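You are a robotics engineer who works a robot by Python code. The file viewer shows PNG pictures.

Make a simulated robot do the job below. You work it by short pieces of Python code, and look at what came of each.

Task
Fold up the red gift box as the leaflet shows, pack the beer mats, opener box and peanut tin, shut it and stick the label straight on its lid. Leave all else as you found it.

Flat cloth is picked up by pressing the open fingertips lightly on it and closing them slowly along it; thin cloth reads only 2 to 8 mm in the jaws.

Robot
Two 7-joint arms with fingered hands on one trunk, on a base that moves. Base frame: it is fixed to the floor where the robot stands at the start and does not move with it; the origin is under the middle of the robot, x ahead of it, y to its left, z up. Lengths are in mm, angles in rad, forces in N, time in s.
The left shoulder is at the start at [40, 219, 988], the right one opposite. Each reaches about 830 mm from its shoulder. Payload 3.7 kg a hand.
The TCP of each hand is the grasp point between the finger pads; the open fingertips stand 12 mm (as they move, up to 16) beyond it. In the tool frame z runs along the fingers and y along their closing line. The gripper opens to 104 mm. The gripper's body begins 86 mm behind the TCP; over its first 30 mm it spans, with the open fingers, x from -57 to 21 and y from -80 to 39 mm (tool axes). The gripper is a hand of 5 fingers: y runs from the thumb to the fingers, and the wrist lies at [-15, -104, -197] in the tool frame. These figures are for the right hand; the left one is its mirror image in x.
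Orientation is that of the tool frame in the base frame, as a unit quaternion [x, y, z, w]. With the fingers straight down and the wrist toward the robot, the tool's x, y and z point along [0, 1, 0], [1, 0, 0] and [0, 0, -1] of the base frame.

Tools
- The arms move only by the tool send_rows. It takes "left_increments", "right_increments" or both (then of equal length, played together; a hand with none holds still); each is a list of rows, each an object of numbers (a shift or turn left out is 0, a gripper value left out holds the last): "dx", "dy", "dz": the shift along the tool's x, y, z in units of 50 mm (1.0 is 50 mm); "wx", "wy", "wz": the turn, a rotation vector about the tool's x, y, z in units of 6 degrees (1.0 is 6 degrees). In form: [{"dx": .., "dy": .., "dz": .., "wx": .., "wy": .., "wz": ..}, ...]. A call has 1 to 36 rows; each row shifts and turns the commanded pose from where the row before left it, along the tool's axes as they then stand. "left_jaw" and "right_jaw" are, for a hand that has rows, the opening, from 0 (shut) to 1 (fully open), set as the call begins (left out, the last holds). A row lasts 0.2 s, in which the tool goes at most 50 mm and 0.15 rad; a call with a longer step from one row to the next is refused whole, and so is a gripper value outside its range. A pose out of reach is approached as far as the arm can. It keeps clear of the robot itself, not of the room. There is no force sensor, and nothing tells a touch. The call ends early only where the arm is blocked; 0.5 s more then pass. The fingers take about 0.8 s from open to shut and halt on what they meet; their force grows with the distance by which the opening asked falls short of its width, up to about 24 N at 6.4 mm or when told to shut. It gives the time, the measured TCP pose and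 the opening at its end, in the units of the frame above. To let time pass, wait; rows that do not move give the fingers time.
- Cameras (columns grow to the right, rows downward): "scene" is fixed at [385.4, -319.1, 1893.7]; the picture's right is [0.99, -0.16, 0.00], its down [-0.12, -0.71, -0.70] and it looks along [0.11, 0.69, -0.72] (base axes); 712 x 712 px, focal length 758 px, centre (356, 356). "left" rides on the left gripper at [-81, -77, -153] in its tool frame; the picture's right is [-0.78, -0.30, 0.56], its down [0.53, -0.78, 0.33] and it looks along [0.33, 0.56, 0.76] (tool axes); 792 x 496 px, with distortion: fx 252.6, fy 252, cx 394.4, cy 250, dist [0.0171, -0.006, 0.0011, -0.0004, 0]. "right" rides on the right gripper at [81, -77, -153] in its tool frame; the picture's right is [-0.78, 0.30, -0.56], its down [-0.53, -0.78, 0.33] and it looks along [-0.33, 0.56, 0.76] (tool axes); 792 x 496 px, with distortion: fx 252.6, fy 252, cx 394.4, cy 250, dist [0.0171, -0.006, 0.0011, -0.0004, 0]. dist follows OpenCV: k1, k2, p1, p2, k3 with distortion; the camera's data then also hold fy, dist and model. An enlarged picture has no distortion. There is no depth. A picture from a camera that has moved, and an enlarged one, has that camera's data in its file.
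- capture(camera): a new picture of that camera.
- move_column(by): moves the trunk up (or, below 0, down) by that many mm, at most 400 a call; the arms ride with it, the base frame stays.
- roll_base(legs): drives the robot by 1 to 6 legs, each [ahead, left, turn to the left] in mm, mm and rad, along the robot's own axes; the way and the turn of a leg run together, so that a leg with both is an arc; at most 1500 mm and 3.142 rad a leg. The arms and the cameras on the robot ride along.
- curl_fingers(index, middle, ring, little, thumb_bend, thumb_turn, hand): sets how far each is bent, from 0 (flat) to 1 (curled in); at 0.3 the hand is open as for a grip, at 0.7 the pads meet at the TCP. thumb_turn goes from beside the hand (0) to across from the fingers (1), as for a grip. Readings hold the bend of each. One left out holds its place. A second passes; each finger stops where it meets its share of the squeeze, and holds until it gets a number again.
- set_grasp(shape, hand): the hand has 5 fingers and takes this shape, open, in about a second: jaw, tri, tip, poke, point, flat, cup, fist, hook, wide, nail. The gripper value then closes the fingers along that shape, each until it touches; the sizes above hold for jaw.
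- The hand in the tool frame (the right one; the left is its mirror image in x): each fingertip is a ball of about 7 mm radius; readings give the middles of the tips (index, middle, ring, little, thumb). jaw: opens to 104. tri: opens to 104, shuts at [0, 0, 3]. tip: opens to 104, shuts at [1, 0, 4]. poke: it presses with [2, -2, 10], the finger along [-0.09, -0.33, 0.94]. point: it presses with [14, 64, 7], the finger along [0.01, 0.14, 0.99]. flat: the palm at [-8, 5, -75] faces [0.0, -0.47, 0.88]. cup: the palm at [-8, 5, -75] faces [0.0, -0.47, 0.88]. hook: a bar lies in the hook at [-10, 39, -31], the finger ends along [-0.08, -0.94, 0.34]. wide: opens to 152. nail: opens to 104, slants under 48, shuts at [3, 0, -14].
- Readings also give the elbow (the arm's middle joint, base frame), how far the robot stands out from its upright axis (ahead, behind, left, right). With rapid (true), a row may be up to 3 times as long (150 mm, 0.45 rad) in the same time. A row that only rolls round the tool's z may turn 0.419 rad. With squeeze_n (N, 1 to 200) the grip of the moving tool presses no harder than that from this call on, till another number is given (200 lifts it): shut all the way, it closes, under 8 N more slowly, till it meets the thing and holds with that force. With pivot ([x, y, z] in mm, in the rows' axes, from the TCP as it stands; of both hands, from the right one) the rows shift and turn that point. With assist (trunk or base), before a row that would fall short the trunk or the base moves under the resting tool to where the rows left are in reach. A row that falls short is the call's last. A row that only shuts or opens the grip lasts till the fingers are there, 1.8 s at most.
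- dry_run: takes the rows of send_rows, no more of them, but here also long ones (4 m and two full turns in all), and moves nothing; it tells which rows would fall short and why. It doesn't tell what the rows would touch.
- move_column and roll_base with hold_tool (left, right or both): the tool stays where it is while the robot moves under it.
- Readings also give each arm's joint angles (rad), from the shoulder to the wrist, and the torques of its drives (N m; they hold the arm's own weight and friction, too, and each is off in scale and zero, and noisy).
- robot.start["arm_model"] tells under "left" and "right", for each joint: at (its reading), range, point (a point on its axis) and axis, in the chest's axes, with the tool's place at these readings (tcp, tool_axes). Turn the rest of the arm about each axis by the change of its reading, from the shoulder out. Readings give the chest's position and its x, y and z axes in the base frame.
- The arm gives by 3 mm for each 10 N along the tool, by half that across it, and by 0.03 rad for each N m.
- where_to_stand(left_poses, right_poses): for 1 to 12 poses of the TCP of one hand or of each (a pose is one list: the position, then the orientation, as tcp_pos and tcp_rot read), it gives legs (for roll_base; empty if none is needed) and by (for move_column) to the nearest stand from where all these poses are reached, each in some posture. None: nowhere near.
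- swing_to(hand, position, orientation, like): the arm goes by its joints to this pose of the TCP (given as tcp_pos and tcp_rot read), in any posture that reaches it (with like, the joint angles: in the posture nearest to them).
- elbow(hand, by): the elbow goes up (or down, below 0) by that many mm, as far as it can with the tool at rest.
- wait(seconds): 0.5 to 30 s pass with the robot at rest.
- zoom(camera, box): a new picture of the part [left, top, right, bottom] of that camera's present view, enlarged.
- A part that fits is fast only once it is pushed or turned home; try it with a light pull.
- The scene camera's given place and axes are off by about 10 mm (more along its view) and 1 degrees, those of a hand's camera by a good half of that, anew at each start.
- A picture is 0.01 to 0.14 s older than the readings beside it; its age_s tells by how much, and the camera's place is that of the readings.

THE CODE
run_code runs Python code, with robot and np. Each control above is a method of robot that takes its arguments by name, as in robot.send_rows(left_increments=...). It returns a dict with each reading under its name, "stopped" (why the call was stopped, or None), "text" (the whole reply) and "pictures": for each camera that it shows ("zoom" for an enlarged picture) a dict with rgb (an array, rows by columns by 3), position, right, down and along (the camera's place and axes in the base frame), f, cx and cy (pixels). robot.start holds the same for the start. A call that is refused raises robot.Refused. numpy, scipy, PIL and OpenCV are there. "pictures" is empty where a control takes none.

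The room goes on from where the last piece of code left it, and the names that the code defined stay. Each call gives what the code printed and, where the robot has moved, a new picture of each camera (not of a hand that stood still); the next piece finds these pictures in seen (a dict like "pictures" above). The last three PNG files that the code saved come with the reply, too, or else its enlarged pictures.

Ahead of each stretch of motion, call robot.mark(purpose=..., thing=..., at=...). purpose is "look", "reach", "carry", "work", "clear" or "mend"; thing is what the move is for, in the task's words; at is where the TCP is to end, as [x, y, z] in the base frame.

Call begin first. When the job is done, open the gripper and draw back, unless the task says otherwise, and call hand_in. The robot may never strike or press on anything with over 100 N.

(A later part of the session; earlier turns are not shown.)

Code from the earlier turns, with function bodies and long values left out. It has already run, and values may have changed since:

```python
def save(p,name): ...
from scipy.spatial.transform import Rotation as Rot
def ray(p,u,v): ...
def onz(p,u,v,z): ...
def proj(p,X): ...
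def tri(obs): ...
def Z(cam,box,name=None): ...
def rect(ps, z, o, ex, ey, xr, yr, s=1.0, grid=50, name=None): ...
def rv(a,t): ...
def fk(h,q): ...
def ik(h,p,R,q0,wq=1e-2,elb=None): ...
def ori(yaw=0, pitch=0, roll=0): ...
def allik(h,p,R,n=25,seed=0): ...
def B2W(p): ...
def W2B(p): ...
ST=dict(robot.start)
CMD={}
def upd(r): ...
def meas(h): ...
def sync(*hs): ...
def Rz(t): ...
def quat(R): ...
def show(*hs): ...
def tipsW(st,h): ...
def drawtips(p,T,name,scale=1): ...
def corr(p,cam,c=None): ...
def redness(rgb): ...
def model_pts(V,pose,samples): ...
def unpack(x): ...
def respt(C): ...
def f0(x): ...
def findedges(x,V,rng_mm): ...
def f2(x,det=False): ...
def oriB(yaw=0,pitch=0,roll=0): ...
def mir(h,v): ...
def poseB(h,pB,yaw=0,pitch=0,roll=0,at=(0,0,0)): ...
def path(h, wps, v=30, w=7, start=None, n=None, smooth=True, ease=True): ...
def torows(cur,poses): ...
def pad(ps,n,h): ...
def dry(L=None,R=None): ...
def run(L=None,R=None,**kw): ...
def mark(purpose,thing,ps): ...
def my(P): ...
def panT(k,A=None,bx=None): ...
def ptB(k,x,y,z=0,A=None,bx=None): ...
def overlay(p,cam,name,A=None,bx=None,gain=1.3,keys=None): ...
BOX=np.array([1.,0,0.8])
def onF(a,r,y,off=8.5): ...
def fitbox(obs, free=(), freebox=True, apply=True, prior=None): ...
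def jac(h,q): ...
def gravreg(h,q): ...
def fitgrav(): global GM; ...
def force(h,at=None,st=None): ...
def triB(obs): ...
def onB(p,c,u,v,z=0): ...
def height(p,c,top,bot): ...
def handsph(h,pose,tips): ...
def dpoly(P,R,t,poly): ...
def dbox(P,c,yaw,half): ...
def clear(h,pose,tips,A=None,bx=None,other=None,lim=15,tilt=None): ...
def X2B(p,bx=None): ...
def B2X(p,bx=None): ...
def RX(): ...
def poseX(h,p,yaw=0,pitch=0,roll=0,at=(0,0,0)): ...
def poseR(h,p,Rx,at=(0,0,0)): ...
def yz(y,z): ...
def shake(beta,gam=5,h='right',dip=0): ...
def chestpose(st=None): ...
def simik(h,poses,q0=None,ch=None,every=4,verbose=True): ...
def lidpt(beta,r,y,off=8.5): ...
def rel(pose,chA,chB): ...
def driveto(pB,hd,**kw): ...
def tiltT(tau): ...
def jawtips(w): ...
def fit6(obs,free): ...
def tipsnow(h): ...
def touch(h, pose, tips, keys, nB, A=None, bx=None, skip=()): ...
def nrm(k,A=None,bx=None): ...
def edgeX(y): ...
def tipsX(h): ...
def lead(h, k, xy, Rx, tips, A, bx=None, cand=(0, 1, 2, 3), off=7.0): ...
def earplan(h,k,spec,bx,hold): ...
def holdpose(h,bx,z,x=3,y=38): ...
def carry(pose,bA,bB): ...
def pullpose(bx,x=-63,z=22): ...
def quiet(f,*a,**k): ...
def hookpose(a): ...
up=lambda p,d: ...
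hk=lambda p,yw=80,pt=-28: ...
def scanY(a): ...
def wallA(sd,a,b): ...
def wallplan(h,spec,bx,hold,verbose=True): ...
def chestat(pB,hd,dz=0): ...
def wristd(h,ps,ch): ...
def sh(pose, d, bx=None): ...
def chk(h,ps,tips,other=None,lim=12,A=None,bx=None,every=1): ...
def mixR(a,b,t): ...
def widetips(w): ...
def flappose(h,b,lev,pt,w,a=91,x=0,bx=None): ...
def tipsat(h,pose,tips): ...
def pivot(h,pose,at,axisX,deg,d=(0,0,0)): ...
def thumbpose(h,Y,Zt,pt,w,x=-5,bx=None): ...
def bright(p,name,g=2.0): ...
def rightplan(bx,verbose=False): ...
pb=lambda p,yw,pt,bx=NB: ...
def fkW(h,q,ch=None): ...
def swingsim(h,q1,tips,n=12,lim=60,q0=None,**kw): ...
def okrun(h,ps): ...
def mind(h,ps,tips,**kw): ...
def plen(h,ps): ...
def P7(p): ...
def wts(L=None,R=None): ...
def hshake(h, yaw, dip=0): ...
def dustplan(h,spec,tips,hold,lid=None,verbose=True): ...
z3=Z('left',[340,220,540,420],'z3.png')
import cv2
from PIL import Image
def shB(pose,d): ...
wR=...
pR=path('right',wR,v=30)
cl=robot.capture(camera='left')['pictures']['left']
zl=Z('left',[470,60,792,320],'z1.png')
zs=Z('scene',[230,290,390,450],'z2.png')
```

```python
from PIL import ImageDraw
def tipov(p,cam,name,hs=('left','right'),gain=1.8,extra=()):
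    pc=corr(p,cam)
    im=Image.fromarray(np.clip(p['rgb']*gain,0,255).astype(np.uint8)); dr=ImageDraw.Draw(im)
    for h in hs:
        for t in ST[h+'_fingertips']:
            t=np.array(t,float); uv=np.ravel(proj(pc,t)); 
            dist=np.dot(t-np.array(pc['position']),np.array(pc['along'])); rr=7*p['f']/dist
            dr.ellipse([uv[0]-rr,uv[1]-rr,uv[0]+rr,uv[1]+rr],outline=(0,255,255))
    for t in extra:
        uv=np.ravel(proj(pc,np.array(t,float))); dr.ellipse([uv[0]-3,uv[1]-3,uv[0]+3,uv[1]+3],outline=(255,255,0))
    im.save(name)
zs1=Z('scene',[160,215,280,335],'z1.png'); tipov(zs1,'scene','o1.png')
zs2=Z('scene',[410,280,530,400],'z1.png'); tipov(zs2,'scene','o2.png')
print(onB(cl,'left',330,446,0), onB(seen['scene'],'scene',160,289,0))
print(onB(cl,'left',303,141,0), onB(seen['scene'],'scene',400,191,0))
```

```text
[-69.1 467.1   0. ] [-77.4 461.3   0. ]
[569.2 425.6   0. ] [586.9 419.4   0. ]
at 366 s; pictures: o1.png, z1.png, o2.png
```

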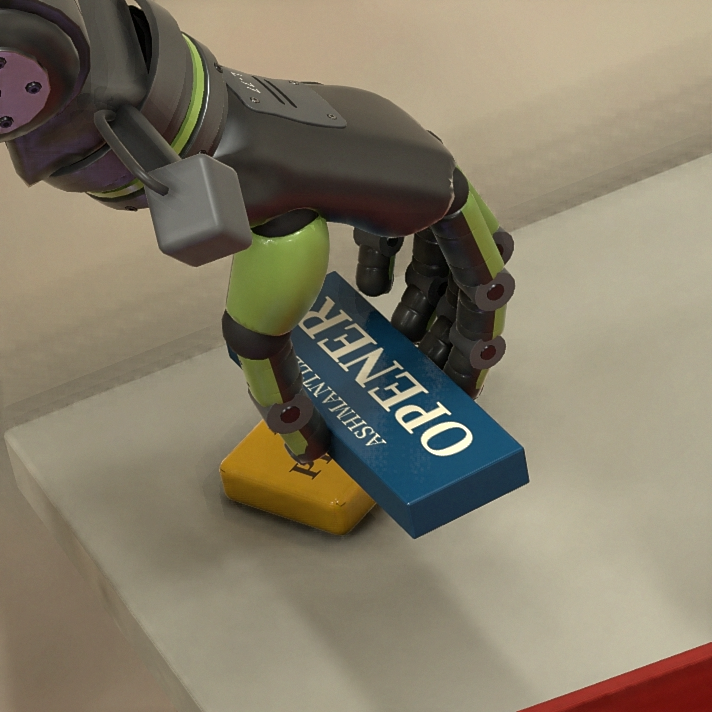

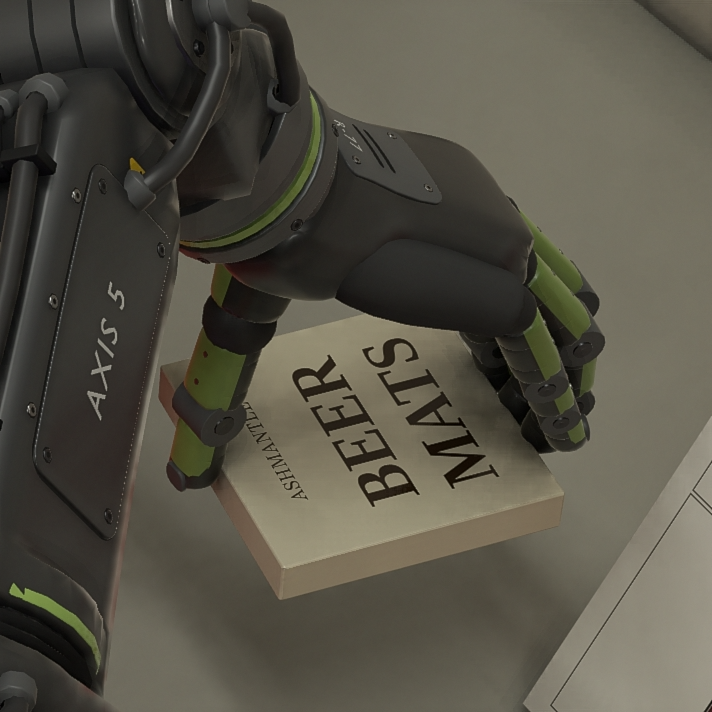

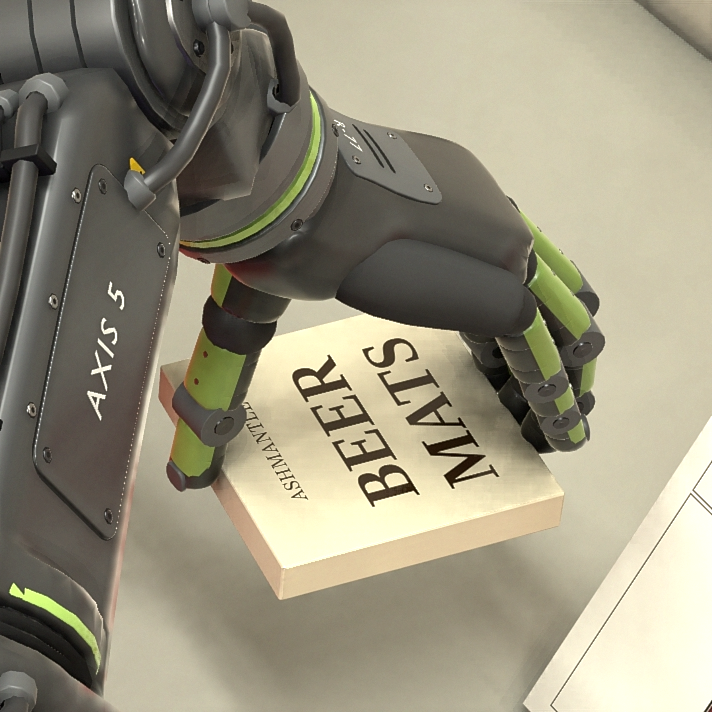

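```python
print(ST['left_fingertips'], ST['left_tcp_pos'])
pc=corr(zs1,'scene'); print(pc.keys(), pc['position'])
t=np.array(ST['left_tcp_pos']); print(proj(pc,t), proj(pc,W2B(t)))
print(tipsX('left'))
```

```text
[[-5.6, 24.2, 4.3], [11.2, 25.9, 3.5], [27.9, 24.8, 0.4], [42.4, 21.5, -13.0], [0.4, -30.7, 3.9]] [287.5, 890.8, 901.1]
dict_keys(['position', 'right', 'down', 'along', 'f', 'cx', 'cy', 'age_s', 'rgb']) [ 379.1 -315.1 1880.6]
[[390.3 387.6]] [[ -51.9 3267.5]]
[[-37.6 247.8 114.8]
 [-38.9 264.7 115.5]
 [-43.  280.9 118.6]
 [-48.9 294.6 131.9]
 [-92.6 243.9 115. ]]
at 366 s; pictures: none, as the robot has not moved
```

```python
def tipsW(h):
    p,R=meas(h); Rm=R.as_matrix() if hasattr(R,'as_matrix') else R
    return np.array([p+Rm@np.array(t) for t in ST[h+'_fingertips']])
def tipov(p,cam,name,hs=('left','right'),gain=1.8,extra=()):
    pc=corr(p,cam)
    im=Image.fromarray(np.clip(p['rgb']*gain,0,255).astype(np.uint8)); dr=ImageDraw.Draw(im)
    for h in hs:
        for t in tipsW(h):
            uv=np.ravel(proj(pc,t)); 
            dist=np.dot(t-np.array(pc['position']),np.array(pc['along'])); rr=abs(7*p['f']/dist)
            dr.ellipse([uv[0]-rr,uv[1]-rr,uv[0]+rr,uv[1]+rr],outline=(0,255,255))
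    for t in extra:
        uv=np.ravel(proj(pc,np.array(t,float))); dr.ellipse([uv[0]-3,uv[1]-3,uv[0]+3,uv[1]+3],outline=(255,255,0))
    im.save(name)
tipov(zs1,'scene','o1.png'); tipov(zs2,'scene','o2.png',gain=1.4)
zl2=Z('left',[350,200,510,380],'z1.png'); tipov(zl2,'left','o3.png',hs=('left',))
```

```text
at 366 s; pictures: o2.png, z1.png, o3.png
```

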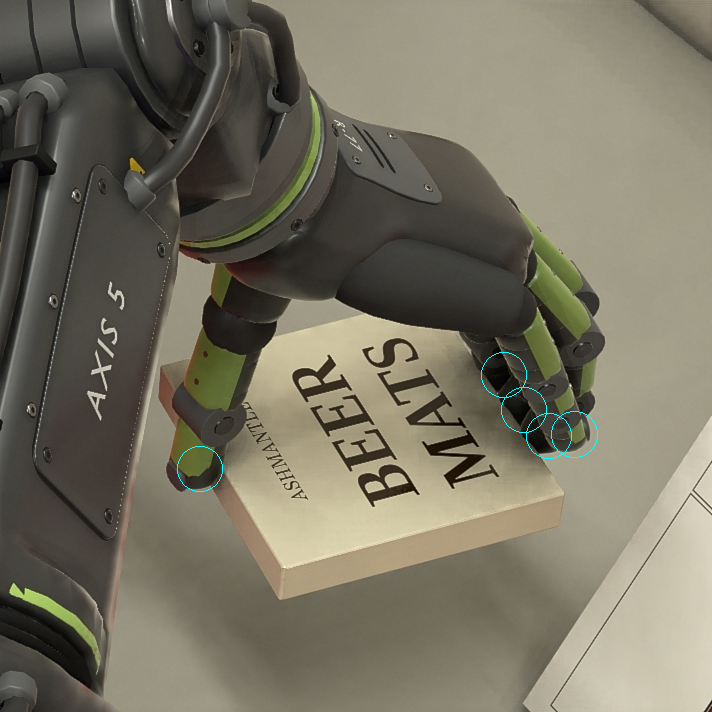

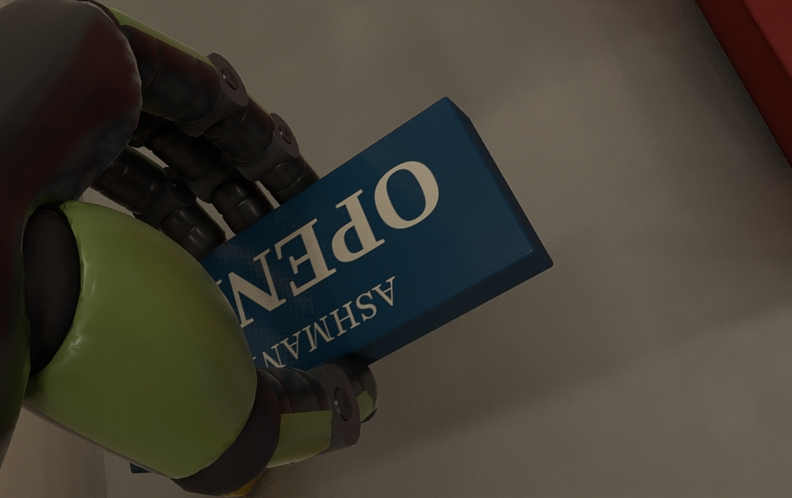

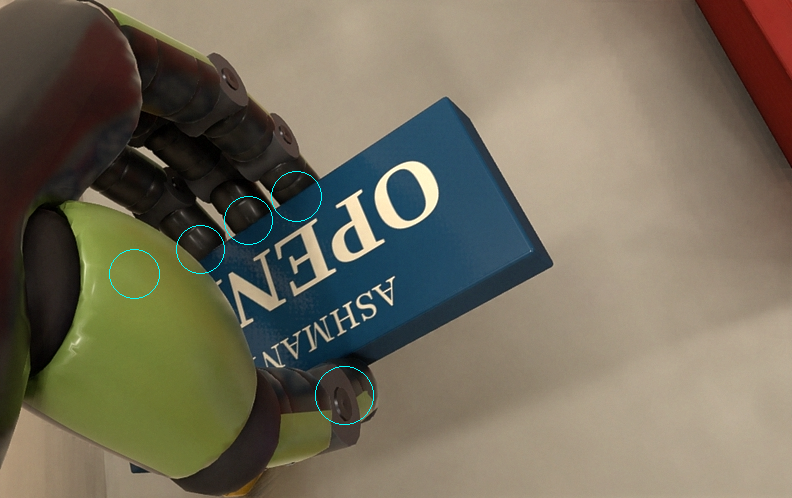

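View o1.png

```text
The path o1.png is not an absolute path, it should start with `/`. Maybe you meant /o1.png?
```

```python
tipov(zs1,'scene','o1.png')
import os; print(os.getcwd())
def ray(p,cam,u,v):
    pc=corr(p,cam); d=np.array(pc['along'])+np.array(pc['right'])*(u-pc['cx'])/pc['f']+np.array(pc['down'])*(v-pc['cy'])/pc['f']
    return np.array(pc['position'],float),d/np.linalg.norm(d)
def tri2(a,b):
    (p1,d1),(p2,d2)=a,b
    A=np.array([d1,-d2]).T; t=np.linalg.lstsq(A,p2-p1,rcond=None)[0]
    q1,q2=p1+t[0]*d1,p2+t[1]*d2
    return W2B((q1+q2)/2).round(1),(W2B(q1)-W2B(q2)).round(1)
for sc,lf in [((523,449),(447,97)),((408,504),(531,251)),((415,538),(553,264))]:
    print(tri2(ray(zs1,'scene',*sc),ray(zl2,'left',*lf)))
print([onB(zl2,'left',u,v,z).round(1) for u,v,z in [(447,97,121.7),(531,251,121.7),(553,264,106.7)]])
print([onB(zs1,'scene',u,v,z).round(1) for u,v,z in [(523,449,121.7),(408,504,121.7),(415,538,106.7)]])
```

```text
/workdir/runs/start0
(array([ 11.6, 203.1, 121.3]), array([-2.6, -0.3, -1.7]))
(array([-32. , 204.2, 119.8]), array([-3.1,  0.5, -1. ]))
(array([-32.1, 203.5, 105.2]), array([-3. ,  0.5, -0.9]))
Traceback (most recent call last):
  File "code197", line 13, in <module>
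    print([onB(zl2,'left',u,v,z).round(1) for u,v,z in [(447,97,121.7),(531,251,121.7),(553,264,106.7)]])
           ~~~^^^^^^^^^^^^^^^^^^
  File "code24", line 4, in onB
    def onB(p,c,u,v,z=0): return W2B(onz(corr(p,c),u,v,ZT+z))
                                     ~~~^^^^^^^^^^^^^^^^^^^^
  File "code4", line 14, in onz
    o,d=ray(p,u,v); return o+d*(z-o[2])/d[2]
        ~~~^^^^^^^
TypeError: ray() missing 1 required positional argument: 'v'
at 366 s; pictures: o1.png
```

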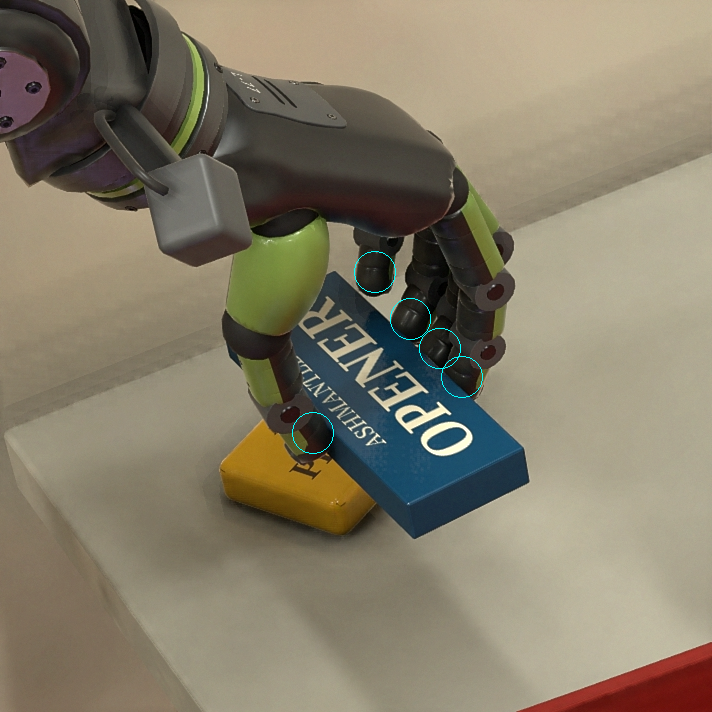

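```python
rayc=ray
def ray(p,u,v):
    if p.get('dist') is not None and np.any(np.array(p['dist'])!=0):
        K=np.array([[p['f'],0,p['cx']],[0,p.get('fy',p['f']),p['cy']],[0,0,1.]])
        x,y=cv2.undistortPoints(np.array([[[u,v]]],float),K,np.array(p['dist'],float))[0,0]
    else:
        x,y=(u-p['cx'])/p['f'],(v-p['cy'])/p.get('fy',p['f'])
    d=np.array(p['along'],float)+np.array(p['right'])*x+np.array(p['down'])*y
    return np.array(p['position'],float),d/np.linalg.norm(d)
print(onB(cl,'left',330,446,0), 'was [-69.1 467.1]')
print(onB(cl,'left',303,141,0), 'was [569.2 425.6]')
print(onB(z3,'left',457,93,15), 'was 202 276.3')
def tri2(a,b):
    p1,d1=ray(corr(a[0],a[1]),a[2],a[3]); p2,d2=ray(corr(b[0],b[1]),b[2],b[3])
    A=np.array([d1,-d2]).T; t=np.linalg.lstsq(A,p2-p1,rcond=None)[0]
    q1,q2=p1+t[0]*d1,p2+t[1]*d2
    return W2B((q1+q2)/2).round(1),(W2B(q1)-W2B(q2)).round(1)
def B2X(p,bx=None):
    bx=BOX if bx is None else bx; t=np.radians(bx[2]); c,s=np.cos(t),np.sin(t); d=np.array(p,float)-np.array([bx[0],bx[1],0])
    return np.array([c*d[0]+s*d[1],-s*d[0]+c*d[1],d[2]])
# box corners seen by both
for nm,sc,lf in [('FL top outer',(68,205),(403,400)),('FL bottom',(90,327),(393,446)),('BL top outer',(378,95),(228,119))]:
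    q,e=tri2((zs,'scene',*sc),(zl,'left',*lf)); print(nm,B2X(q).round(1),e)
```

```text
[-69.1 467.1   0. ] was [-69.1 467.1]
[569.2 425.6   0. ] was [569.2 425.6]
[202.  276.3  15. ] was 202 276.3
FL top outer [-73.9 124.3  75.4] [-3.   0.6 -0.8]
FL bottom [-73.3 123.7  -1.5] [-3.6  0.9 -0.7]
BL top outer [ 76.2 124.3  77.8] [-4.8 -1.5 -4.3]
at 366 s; pictures: none, as the robot has not moved
```

```python
ch=chestpose()
for dB in ([-50,-25,0],[-70,-20,0]):
    dW=B2W(np.array(dB,float))-B2W(np.zeros(3)); ch2=(ch[0]+dW,ch[1]); st0=shB(CMD['right'],dB)
    print(dB,'drive',mind('right',[shB(CMD['right'],np.array(dB)*t) for t in np.linspace(0,1,6)],widetips(93)))
    wR=[poseB('right',[150,-250,108],yaw=-6),poseB('right',[50,-240,112],yaw=-6),poseX('right',[-50,-185,112],yaw=-8),poseX('right',[-64,-115,112],yaw=-10),poseX('right',[-45,-45,112],yaw=-4),poseX('right',[-6,-36,106])]
    pR=path('right',wR,v=30,start=st0)
    chk('right',pR,widetips(93),lim=22); print(wristd('right',pR,ch2).round(0))
```

```text
[-50, -25, 0] drive 19.0
   right 0 tuck/cam:11
   right 1 tuck/cam:1
   right 2 tuck/cam:20
   right 13 sR/tip1:21 pR/tip1:21
   right 14 dR/f2:20
   right 15 dR/f3:17
   right 16 F/thumb:19 dR/f3:12
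   right 17 F/thumb:21 lid/f1:20 dR/f3:15
[491. 466. 441. 413. 384. 356. 329. 299. 274. 259. 258. 270. 288. 306. 332. 354. 370. 382.]
[-70, -20, 0] drive 2.0
   right 0 lid/cam:21 tuck/cam:-6
   right 1 tuck/cam:4
   right 13 dR/f1:22 sR/tip1:21 pR/tip1:21 iR/tip1:22
   right 14 dR/f2:20
   right 15 dR/f3:17
   right 16 F/thumb:19 dR/f3:12
   right 17 F/thumb:21 lid/f1:20 dR/f3:15
[494. 475. 455. 428. 397. 369. 341. 312. 288. 274. 274. 285. 301. 319. 344. 365. 382. 393.]
at 366 s; pictures: none, as the robot has not moved
```

```python
dB=np.array([-50,-30,0.])
dW=B2W(dB)-B2W(np.zeros(3)); ch2=(ch[0]+dW,ch[1]); st0=shB(CMD['right'],dB)
print('drive',mind('right',[shB(CMD['right'],dB*t) for t in np.linspace(0,1,6)],widetips(93)))
def matpath(start=None):
    wR=[poseB('right',[180,-256,108],yaw=-8),poseB('right',[70,-250,112],yaw=-4),poseX('right',[-48,-188,112],yaw=-6),poseX('right',[-64,-115,112],yaw=-10),poseX('right',[-45,-42,112],yaw=-4),poseX('right',[-8,-33,106])]
    return path('right',wR,v=32,start=start)
pR=matpath(st0)
chk('right',pR,widetips(93),lim=20); print(wristd('right',pR,ch2).round(0))
b=ST['robot x, y, heading']
pB=W2B(np.array([b[0],b[1],780.]))[:2]+dB[:2]
robot.mark(purpose='carry',thing='beer mats',at=[float(x) for x in st0[0]])
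r=driveto(pB,b[2]); sync('left','right')
pR=matpath(); print(len(pR),okrun('right',pR)); chk('right',pR,widetips(93),lim=20); simik('right',pR,every=2)
```

```text
drive 20.0
   right 0 tuck/cam:16
   right 1 tuck/cam:18
   right 2 tuck/cam:19
   right 13 dR/f1:19
   right 15 F/thumb:20 dR/f3:15
   right 16 F/thumb:20 dR/f3:18
[495. 475. 451. 418. 383. 353. 320. 289. 266. 257. 264. 282. 304. 330. 357. 374. 386.]
base at B [-482.9  -68.4] 14.087473538846186
17 (True, 'every row is in reach\nright fingertips at the last pose, as now bent (base frame): [[476.0, 662.0, 883.0], [479.0, 646.0, 884.0], [483.0, 631.0, 888.0], [487.0, 615.0, 903.0], [376.0, 624.0, 885.0]]')
   right 0 tuck/cam:16
   right 1 tuck/cam:18
   right 2 tuck/cam:19
   right 13 dR/f1:19
   right 15 F/thumb:20 dR/f3:15
   right 16 F/thumb:20 dR/f3:18
   0 [0.84, 0.59, -0.66, 1.4, 0.38, -1.44, 0.9] e0.0 elb [-140. -385.  239.] wr [  93. -218.  303.]
   2 [0.71, 0.76, -0.61, 1.63, 0.5, -1.41, 0.83] e0.0 elb [-171. -436.  238.] wr [  52. -258.  307.]
   4 [0.56, 0.87, -0.57, 1.93, 0.51, -1.48, 0.94] e0.0 elb [-205. -472.  237.] wr [ -18. -258.  309.]
   6 [0.44, 0.9, -0.57, 2.18, 0.44, -1.62, 1.13] e0.0 elb [-227. -485.  231.] wr [ -85. -240.  309.]
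   8 [0.41, 0.8, -0.67, 2.38, 0.29, -1.89, 1.31] e0.0 elb [-230. -460.  203.] wr [-152. -198.  309.]
   10 [0.9, 0.8, -1.28, 2.38, 0.46, -1.98, 1.82] e0.0 elb [-151. -435.  266.] wr [-176. -146.  309.]
   12 [1.23, 0.55, -1.61, 2.23, 0.68, -1.98, 2.16] e0.0 elb [ -92. -355.  314.] wr [-177.  -74.  309.]
   14 [1.27, 0.39, -1.61, 2.02, 0.69, -1.89, 2.05] e0.0 elb [ -82. -304.  318.] wr [-152.  -19.  309.]
   16 [1.3, 0.43, -1.62, 1.9, 0.67, -1.72, 1.89] e0.0 elb [ -80. -314.  327.] wr [-109.  -23.  303.]
at 367 s; pictures: scene, right, left
```

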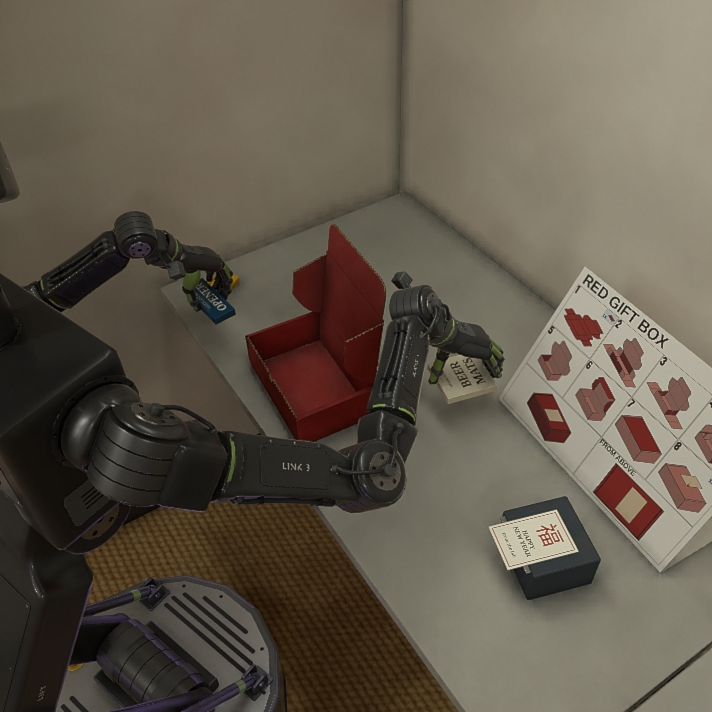

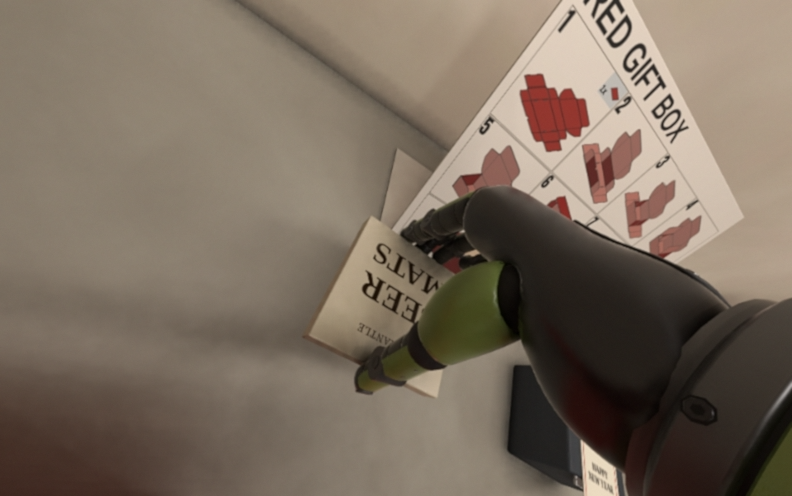

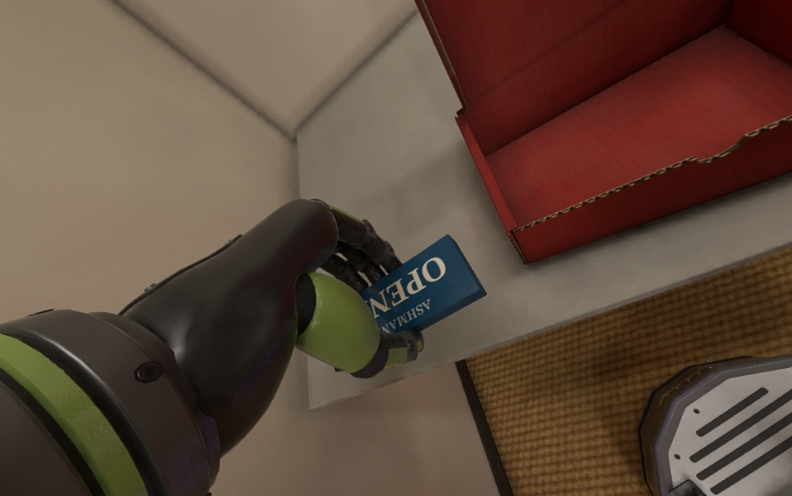

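```python
chk('right',pR[10:],widetips(93),other=('left',CMD['left'],widetips(40)),lim=45,every=3)
mark('carry','beer mats',pR)
r=run(None,pR); print(r['stopped']); show('right')
overlay(seen['right'],'right','o1.png',keys=['base','F','B','sL','pL','sR','pR','lid','dR','dL'])
```

```text
right 3 F/thumb:42 eFR/tip2:35 eBR/tip2:43 dR/f1:19 sR/tip2:26 pR/tip2:25 iR/tip2:25
   right 6 F/thumb:20 B/tip1:34 lid/f1:22 dR/f3:18
None
right tcpB [ -4.7 -27.9 106.6] err [-0.9 -0.8  0.6] rot err [-0.2 -0.2 -0.1] w 95.2 bend [0.34, 0.37, 0.38, 0.39, 0.2, 0.98]
   q [1.351, 0.433, -1.676, 1.909, 0.707, -1.689, 1.927] elbowB [ -78.1 -311.8  343.7] tq [15.8, 1.12, 6.3, 2.34, -0.73, -0.29, -0.11]
   tipsB [[47.0, -32.7, 101.7], [42.8, -48.0, 101.5], [38.8, -62.7, 105.8], [36.3, -78.9, 121.9], [-58.5, -18.5, 103.0]]
t 371.9 base [26.7, 375.0, 0.744] chest [29.7, 378.9, 1192.0]
at 372 s; pictures: scene, right, o1.png
```

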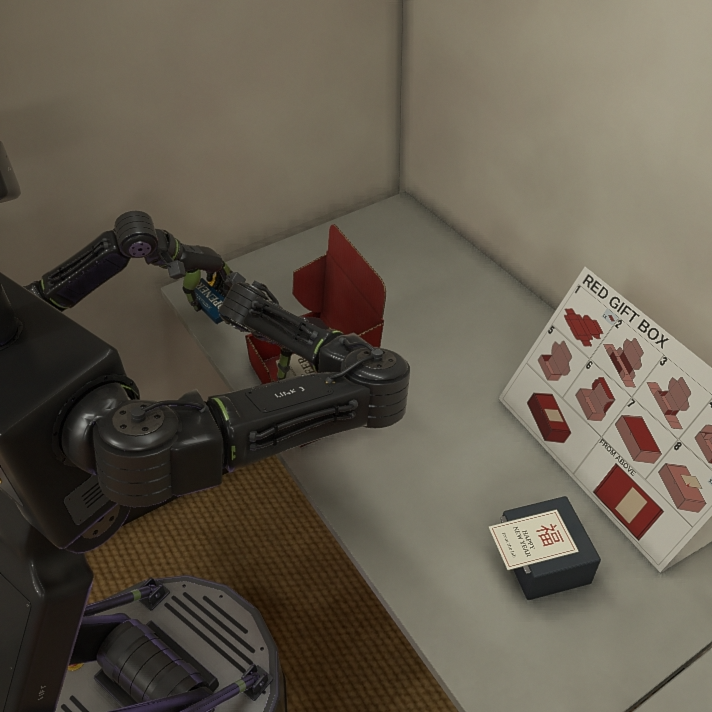

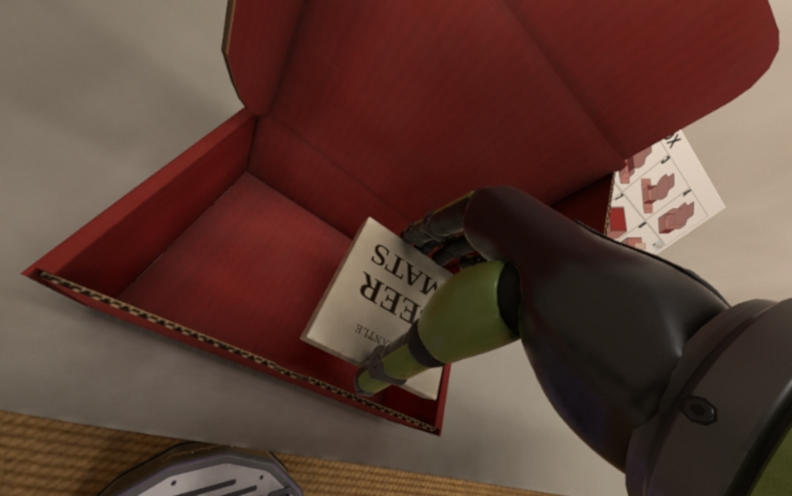

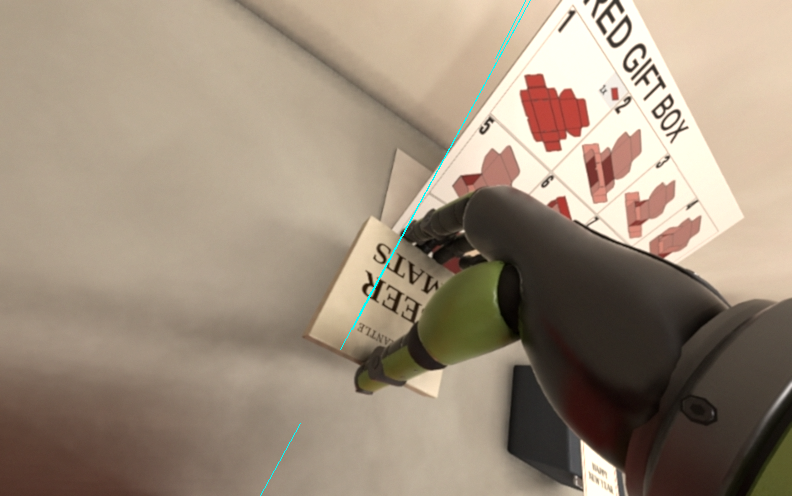

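```python
overlay(seen['right'],'right','o1.png',keys=['base','F','B','sL','pL','sR','pR','lid','dR','dL'])
za=Z('right',[10,90,300,330],'z1.png'); zb=Z('right',[290,200,490,450],'z2.png')
```

```text
at 372 s; pictures: o1.png, z1.png, z2.png
```

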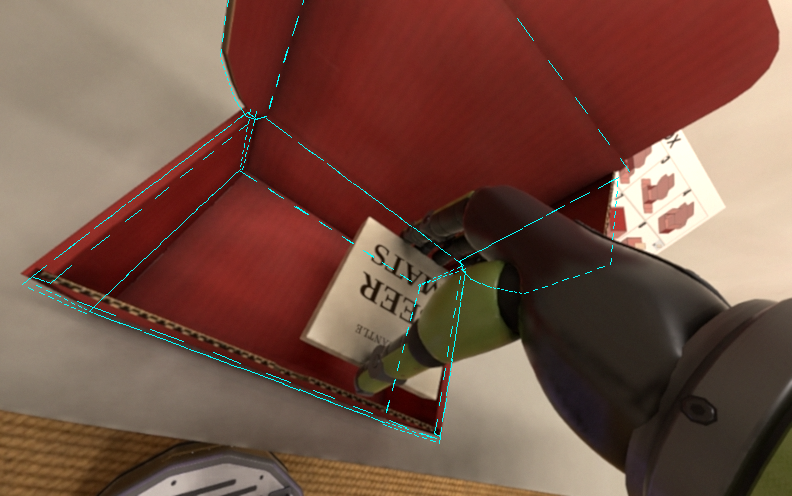

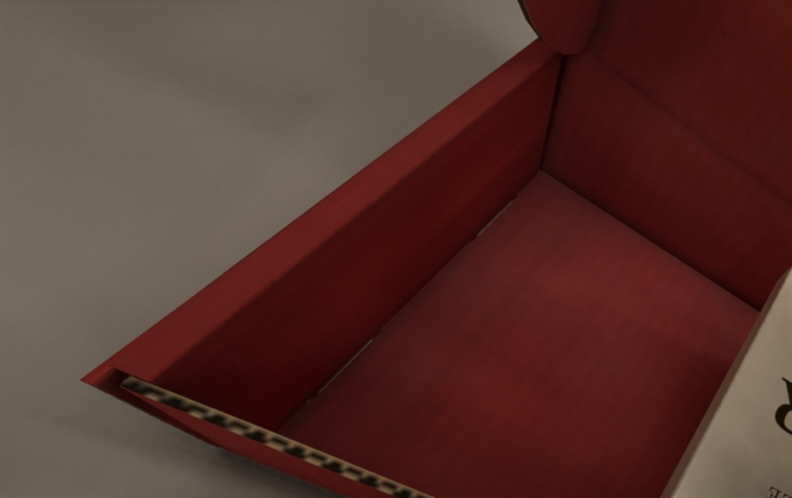

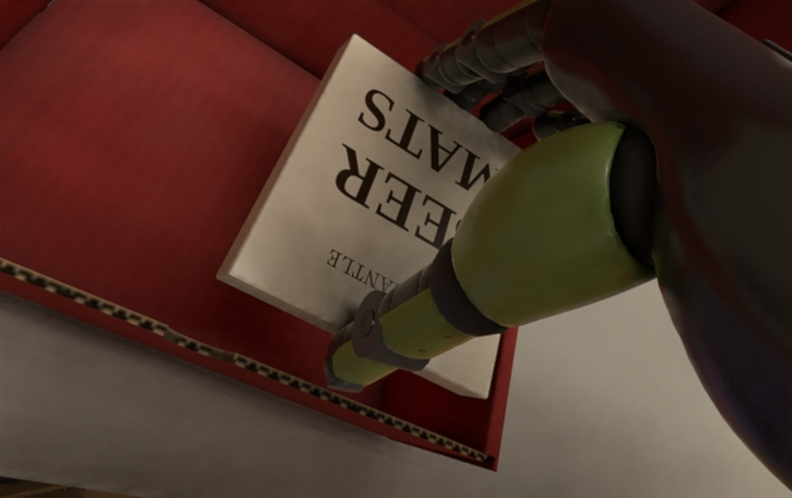

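```python
pts={'FLout':(za,80,380,78.5),'FRout':(zb,496,471,78.5),'BLfloor':(za,541,169,2),'F left end':(za,122,381,78),'F right end':(zb,487,459,78)}
for k,(p,u,v,z) in pts.items(): print(k,B2X(onB(p,'right',u,v,z)).round(1))
for u,v in [(355,34),(228,275),(488,398)]: print('mats',B2X(onB(zb,'right',u,v,106)).round(1))
print(tipsX('right').round(1), B2X(W2B(meas('right')[0])))
# left camera again
zl=Z('left',[440,10,792,280],'z1.png')
```

```text
FLout [-74.3 123.1  78.5]
FRout [ -73.6 -119.2   78.5]
BLfloor [ 79.4 114.7   2. ]
F left end [-71.7 118.7  78. ]
F right end [ -71.1 -114.4   78. ]
mats [ 36.1   7.9 106. ]
mats [-56.2  10.4 106. ]
mats [-57.  -84.5 106. ]
Traceback (most recent call last):
  File "code204", line 4, in <module>
    print(tipsX('right').round(1), B2X(W2B(meas('right')[0])))
          ~~~~~^^^^^^^^^
  File "code60", line 7, in tipsX
    def tipsX(h): return np.array([B2X(W2B(t)) for t in tipsW(ST,h)])
                                                        ~~~~~^^^^^^
TypeError: tipsW() takes 1 positional argument but 2 were given
at 372 s; pictures: none, as the robot has not moved
```

```python
def tipsW(a,b=None):
    st,h=(ST,a) if b is None else (a,b)
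    p=np.array(st[h+'_tcp_pos']);R=Rot.from_quat(st[h+'_tcp_rot']).as_matrix()
    return np.array([p+R@np.array(t) for t in st[h+'_fingertips']])
c=X2B([3.5,2.3,0]); BOX[:]=[c[0],c[1],-10.05]; print(BOX)
sync('right')
tp=np.array(ST['right_fingertips']); print(tp)
pR=path('right',[(*poseX('right',[-2.5,-39,92],yaw=0.5),12),(*poseX('right',[-1.5,-41,40],yaw=0.7),18),(*poseX('right',[-1.5,-41,17],yaw=0.7),10)])
print(len(pR),okrun('right',pR)[0]); chk('right',pR,tp,lim=12)
mark('carry','beer mats',pR)
r=run(None,pR); print(r['stopped']); show('right'); print(tipsX('right').round(1))
```

```text
[ 13.8   5.6 -10.1]
[[  4.5  51.7   5.1]
 [-11.3  50.3   5.3]
 [-26.5  49.    1.1]
 [-42.9  49.5 -15. ]
 [ -0.4 -54.6   3.4]]
8 True
   right 1 dR/f3:11
   right 2 F/thumb:10 dR/f3:11
   right 3 F/thumb:10
   right 4 F/thumb:10 B/f1:11 lid/f1:12
   right 5 F/thumb:10 B/f1:11
   right 6 base/tip1:6 F/thumb:10 B/f1:10 table/tip1:8
   right 7 base/tip1:2 F/thumb:10 B/f1:10 pR/palm:12 iR/palm:12 table/tip1:4
None
right tcpB [  5.1 -32.1  17.3] err [-0.1  2.3  0.3] rot err [0.4 0.  0.3] w 95.5 bend [0.34, 0.37, 0.37, 0.39, 0.22, 0.98]
   q [1.201, 0.426, -1.766, 1.754, 0.536, -1.497, 1.932] elbowB [ -96.5 -313.6  302.1] tq [13.96, 0.38, 5.38, 2.45, -0.31, 0.06, -0.25]
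   tipsB [[56.1, -34.4, 12.0], [53.0, -51.1, 11.9], [49.3, -67.7, 16.0], [47.3, -82.4, 32.0], [-50.1, -25.4, 14.8]]
t 373.7 base [26.7, 375.0, 0.744] chest [31.1, 378.9, 1194.6]
[[ 48.6 -32.1  12. ]
 [ 48.4 -49.1  11.9]
 [ 47.8 -66.   16. ]
 [ 48.3 -80.8  32. ]
 [-57.5 -41.7  14.8]]
at 374 s; pictures: scene, right
```

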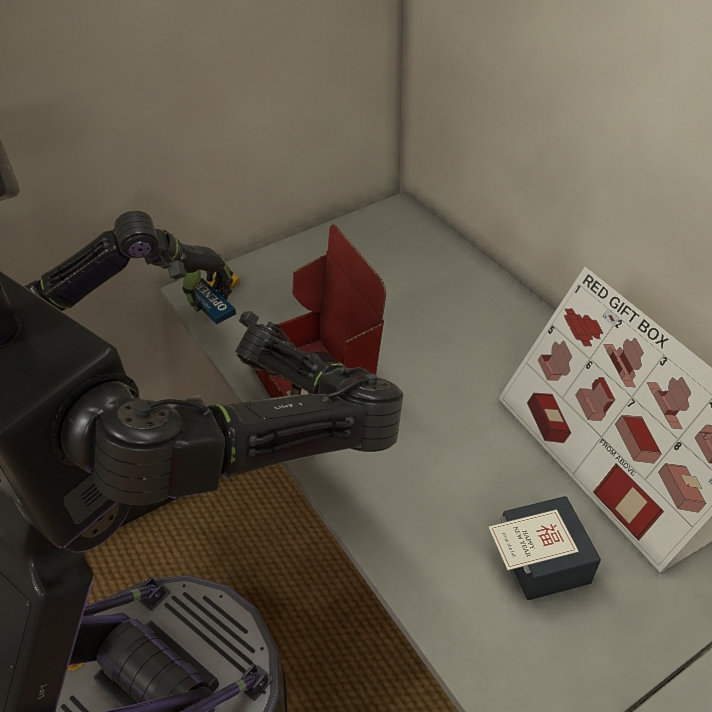

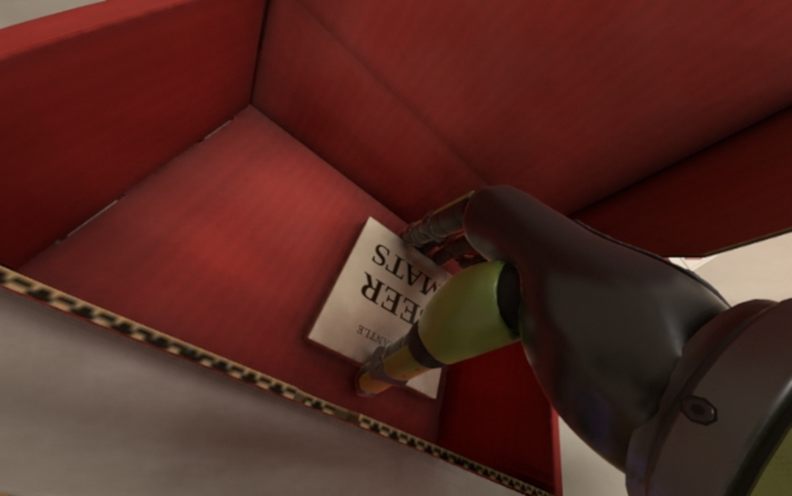

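```python
a=CMD['right']
pR=[a,a,a]+path('right',[(*sh(a,(0,0,22)),10),(*sh(a,(-2,1,75)),24),(*sh(a,(-10,3,92)),24)])
print(len(pR)); chk('right',pR,widetips(102),lim=7)
mark('clear','beer mats',pR)
r=run(None,pR,right_jaw=0.67); print(r['stopped']); show('right')
```

```text
10
   right 0 base/tip1:4 F/thumb:6 B/f1:5 table/tip1:6
   right 1 base/tip1:4 F/thumb:6 B/f1:5 table/tip1:6
   right 2 base/tip1:4 F/thumb:6 B/f1:5 table/tip1:6
   right 3 base/tip1:6 F/thumb:6 B/f1:5
   right 4 F/thumb:6 B/f1:5
   right 5 F/thumb:6 B/f1:6
   right 6 F/thumb:6
   right 7 F/thumb:5
None
right tcpB [ -2.2 -28.  108.9] err [ 1.9  1.8 -0.1] rot err [0.2 0.1 0.2] w 95.6 bend [0.33, 0.31, 0.31, 0.32, 0.35, 0.97]
   q [1.333, 0.454, -1.656, 1.92, 0.691, -1.674, 1.894] elbowB [ -82.8 -318.9  340. ] tq [14.99, 0.2, 5.89, 1.92, -0.54, -0.16, -0.19]
   tipsB [[50.8, -30.3, 105.3], [53.5, -48.5, 104.4], [52.4, -65.1, 108.8], [47.0, -80.1, 127.5], [-59.8, -18.8, 107.7]]
t 380.9 base [26.7, 375.0, 0.744] chest [31.0, 379.2, 1194.4]
at 381 s; pictures: scene, right
```

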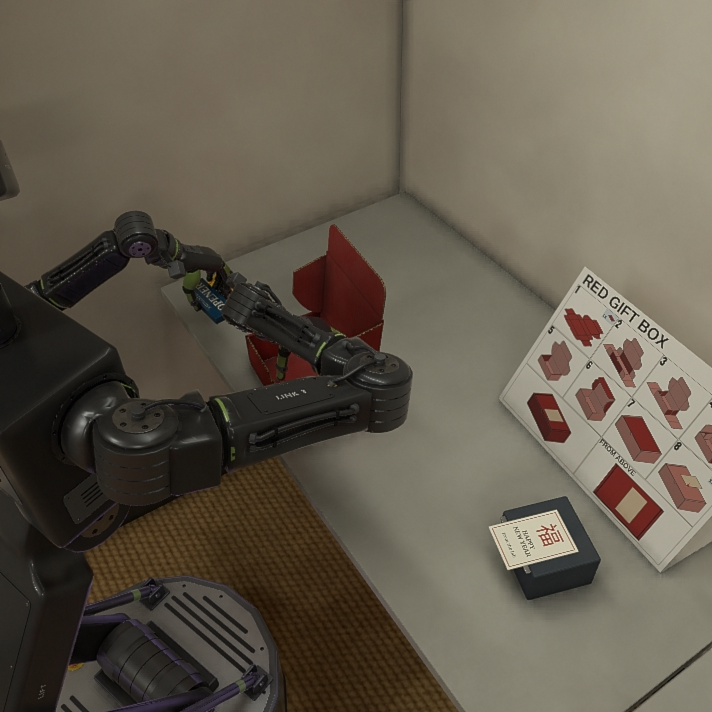

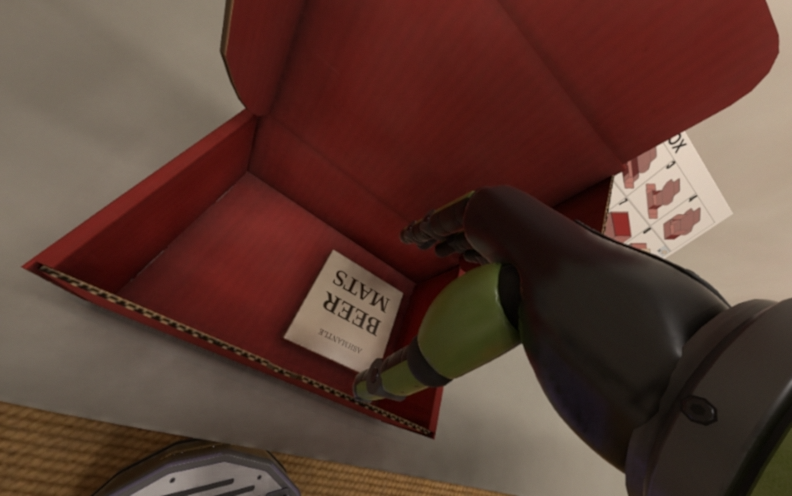

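```python
p=seen['right']
zb=Z('right',[270,220,470,450],'z1.png')
for u,v in [(332,249),(404,293),(284,337)]: print('mats',B2X(onB(p,'right',u,v,16.8)).round(1))
print('FL',B2X(onB(p,'right',22,267,78.5)).round(1),'FR',B2X(onB(p,'right',434,439,78.5)).round(1))
cl=robot.capture(camera='left')['pictures']['left']
zl2=Z('left',[350,200,510,380],'z2.png'); tipov(zl2,'left','o3.png',hs=('left',))
show('left'); print(ST['left_fingertips'])
```

```text
mats [42.1  3.5 16.8]
mats [ 44.1 -93.3  16.8]
mats [-51.    1.2  16.8]
FL [-78.6 120.7  78.5] FR [ -78.8 -120.    78.5]
left tcpB [-57.4 231.  119. ] err [1.1 1.1 0.7] rot err [0. 0. 0.] w 38.2 bend [0.56, 0.56, 0.57, 0.61, 0.55, 1.0]
   q [0.461, 0.574, -0.431, 2.033, 0.548, -1.515, 0.398] elbowB [-401.   345.8  178.7] tq [10.73, 3.34, 5.31, 4.34, -0.2, 0.84, 0.1]
   tipsB [[-33.2, 225.4, 114.8], [-32.6, 242.5, 114.5], [-32.7, 258.9, 118.6], [-36.0, 273.5, 132.0], [-88.1, 230.4, 115.8]]
t 380.9 base [26.7, 375.0, 0.744] chest [31.0, 379.2, 1194.4]
[[-5.6, 24.2, 4.3], [11.5, 24.8, 4.6], [27.9, 24.8, 0.4], [42.4, 21.5, -13.0], [-0.5, -30.7, 3.1]]
at 384 s; pictures: z1.png, z2.png, o3.png
```

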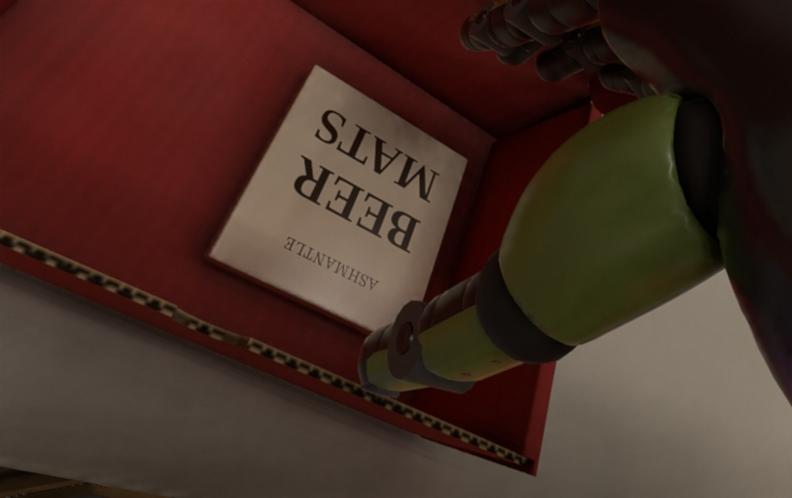

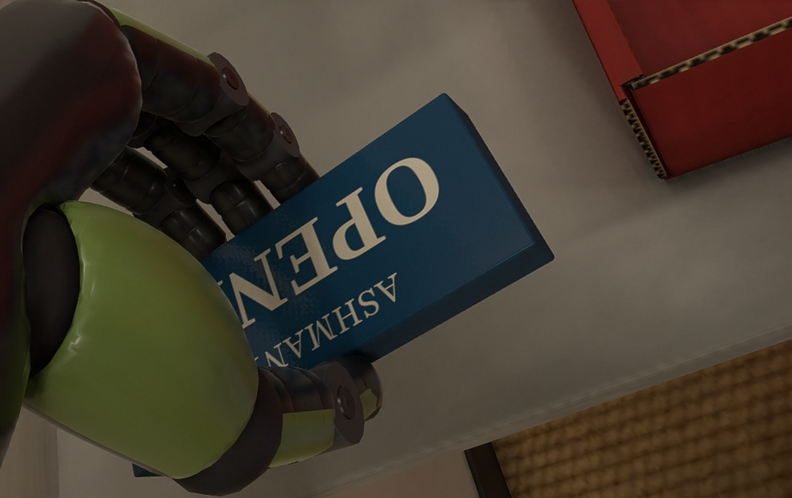

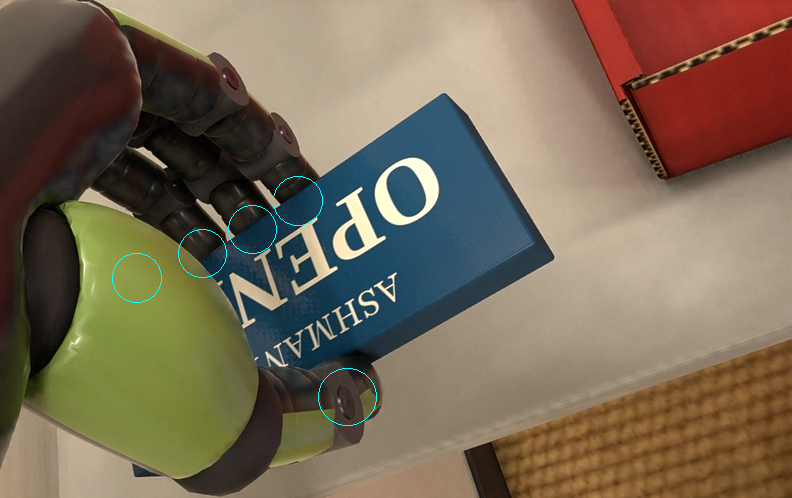

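```python
sync('left','right')
wR=[poseX('right',[-44,-55,116],yaw=-4),poseX('right',[-46,-130,120],yaw=-6),poseX('right',[-8,-200,130],yaw=6,pitch=2),poseX('right',[75,-235,150],yaw=42,pitch=14),poseX('right',[135,-165,170],yaw=82,pitch=28,roll=4),poseX('right',[138,-60,176],yaw=96,pitch=35,roll=8)]
pR=path('right',wR,v=34,w=7.5)
wL=[poseX('left',[-75,150,124],yaw=5),poseX('left',[-56,70,124],yaw=2),poseX('left',[-30,-15,118],yaw=1),poseX('left',[-5,-41,104],yaw=1.4)]
pL0=path('left',wL,v=28)
pL=[CMD['left']]*4+pL0
print(len(pR),len(pL)); print(okrun('right',pR)); print(okrun('left',pL)[0])
print(wristd('right',pR,chestpose()).round(0)); print(wristd('left',pL,chestpose()).round(0))
chk('right',pR,widetips(50),other=('left',pL,widetips(40)),lim=22)
chk('left',pL,widetips(40),lim=22)
simik('right',pR,every=3)
```

```text
21 15
(True, 'every row is in reach\nright fingertips at the last pose, as now bent (base frame): [[555.0, 705.0, 986.0], [569.0, 715.0, 985.0], [586.0, 721.0, 987.0], [606.0, 715.0, 998.0], [591.0, 619.0, 923.0]]')
False
[369. 347. 321. 297. 277. 270. 269. 275. 286. 303. 323. 345. 372. 400. 428. 456. 484. 507. 527. 547. 557.]
[354. 354. 354. 354. 358. 364. 368. 368. 370. 374. 381. 390. 403. 423. 436.]
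   right 0 dR/f3:12
   right 1 dR/f2:14
   right 2 dR/f1:7
   right 3 dR/f0:17
   left 8 dL/f1:22
   left 9 dL/f2:22
   0 [1.33, 0.43, -1.65, 1.97, 0.7, -1.76, 1.97] e0.0 elb [ -78. -314.  338.] wr [-127.  -26.  310.]
   3 [1.31, 0.67, -1.67, 2.26, 0.69, -1.84, 2.07] e0.0 elb [ -96. -387.  342.] wr [-159. -101.  317.]
   6 [1.37, 1.11, -1.73, 2.37, 0.55, -1.41, 1.65] e0.0 elb [-168. -502.  378.] wr [-137. -216.  323.]
   9 [1.41, 1.37, -1.75, 2.25, 0.55, -0.83, 1.19] e0.0 elb [-231. -550.  395.] wr [ -99. -299.  319.]
   12 [1.52, 1.39, -1.85, 1.98, 1.16, -0.34, 0.35] e0.0 elb [-235. -553.  402.] wr [ -38. -354.  312.]
   15 [1.16, 1.21, -1.39, 1.6, 2.35, -0.55, -1.03] e0.0 elb [-197. -524.  363.] wr [  45. -370.  301.]
   18 [1.13, 0.91, -1.26, 1.21, 2.54, -0.91, -1.33] e0.0 elb [-139. -456.  328.] wr [ 122. -329.  285.]
   20 [1.16, 0.7, -1.25, 0.99, 2.57, -1.03, -1.39] e0.0 elb [-109. -400.  317.] wr [ 154. -278.  274.]
at 386 s; pictures: scene
```

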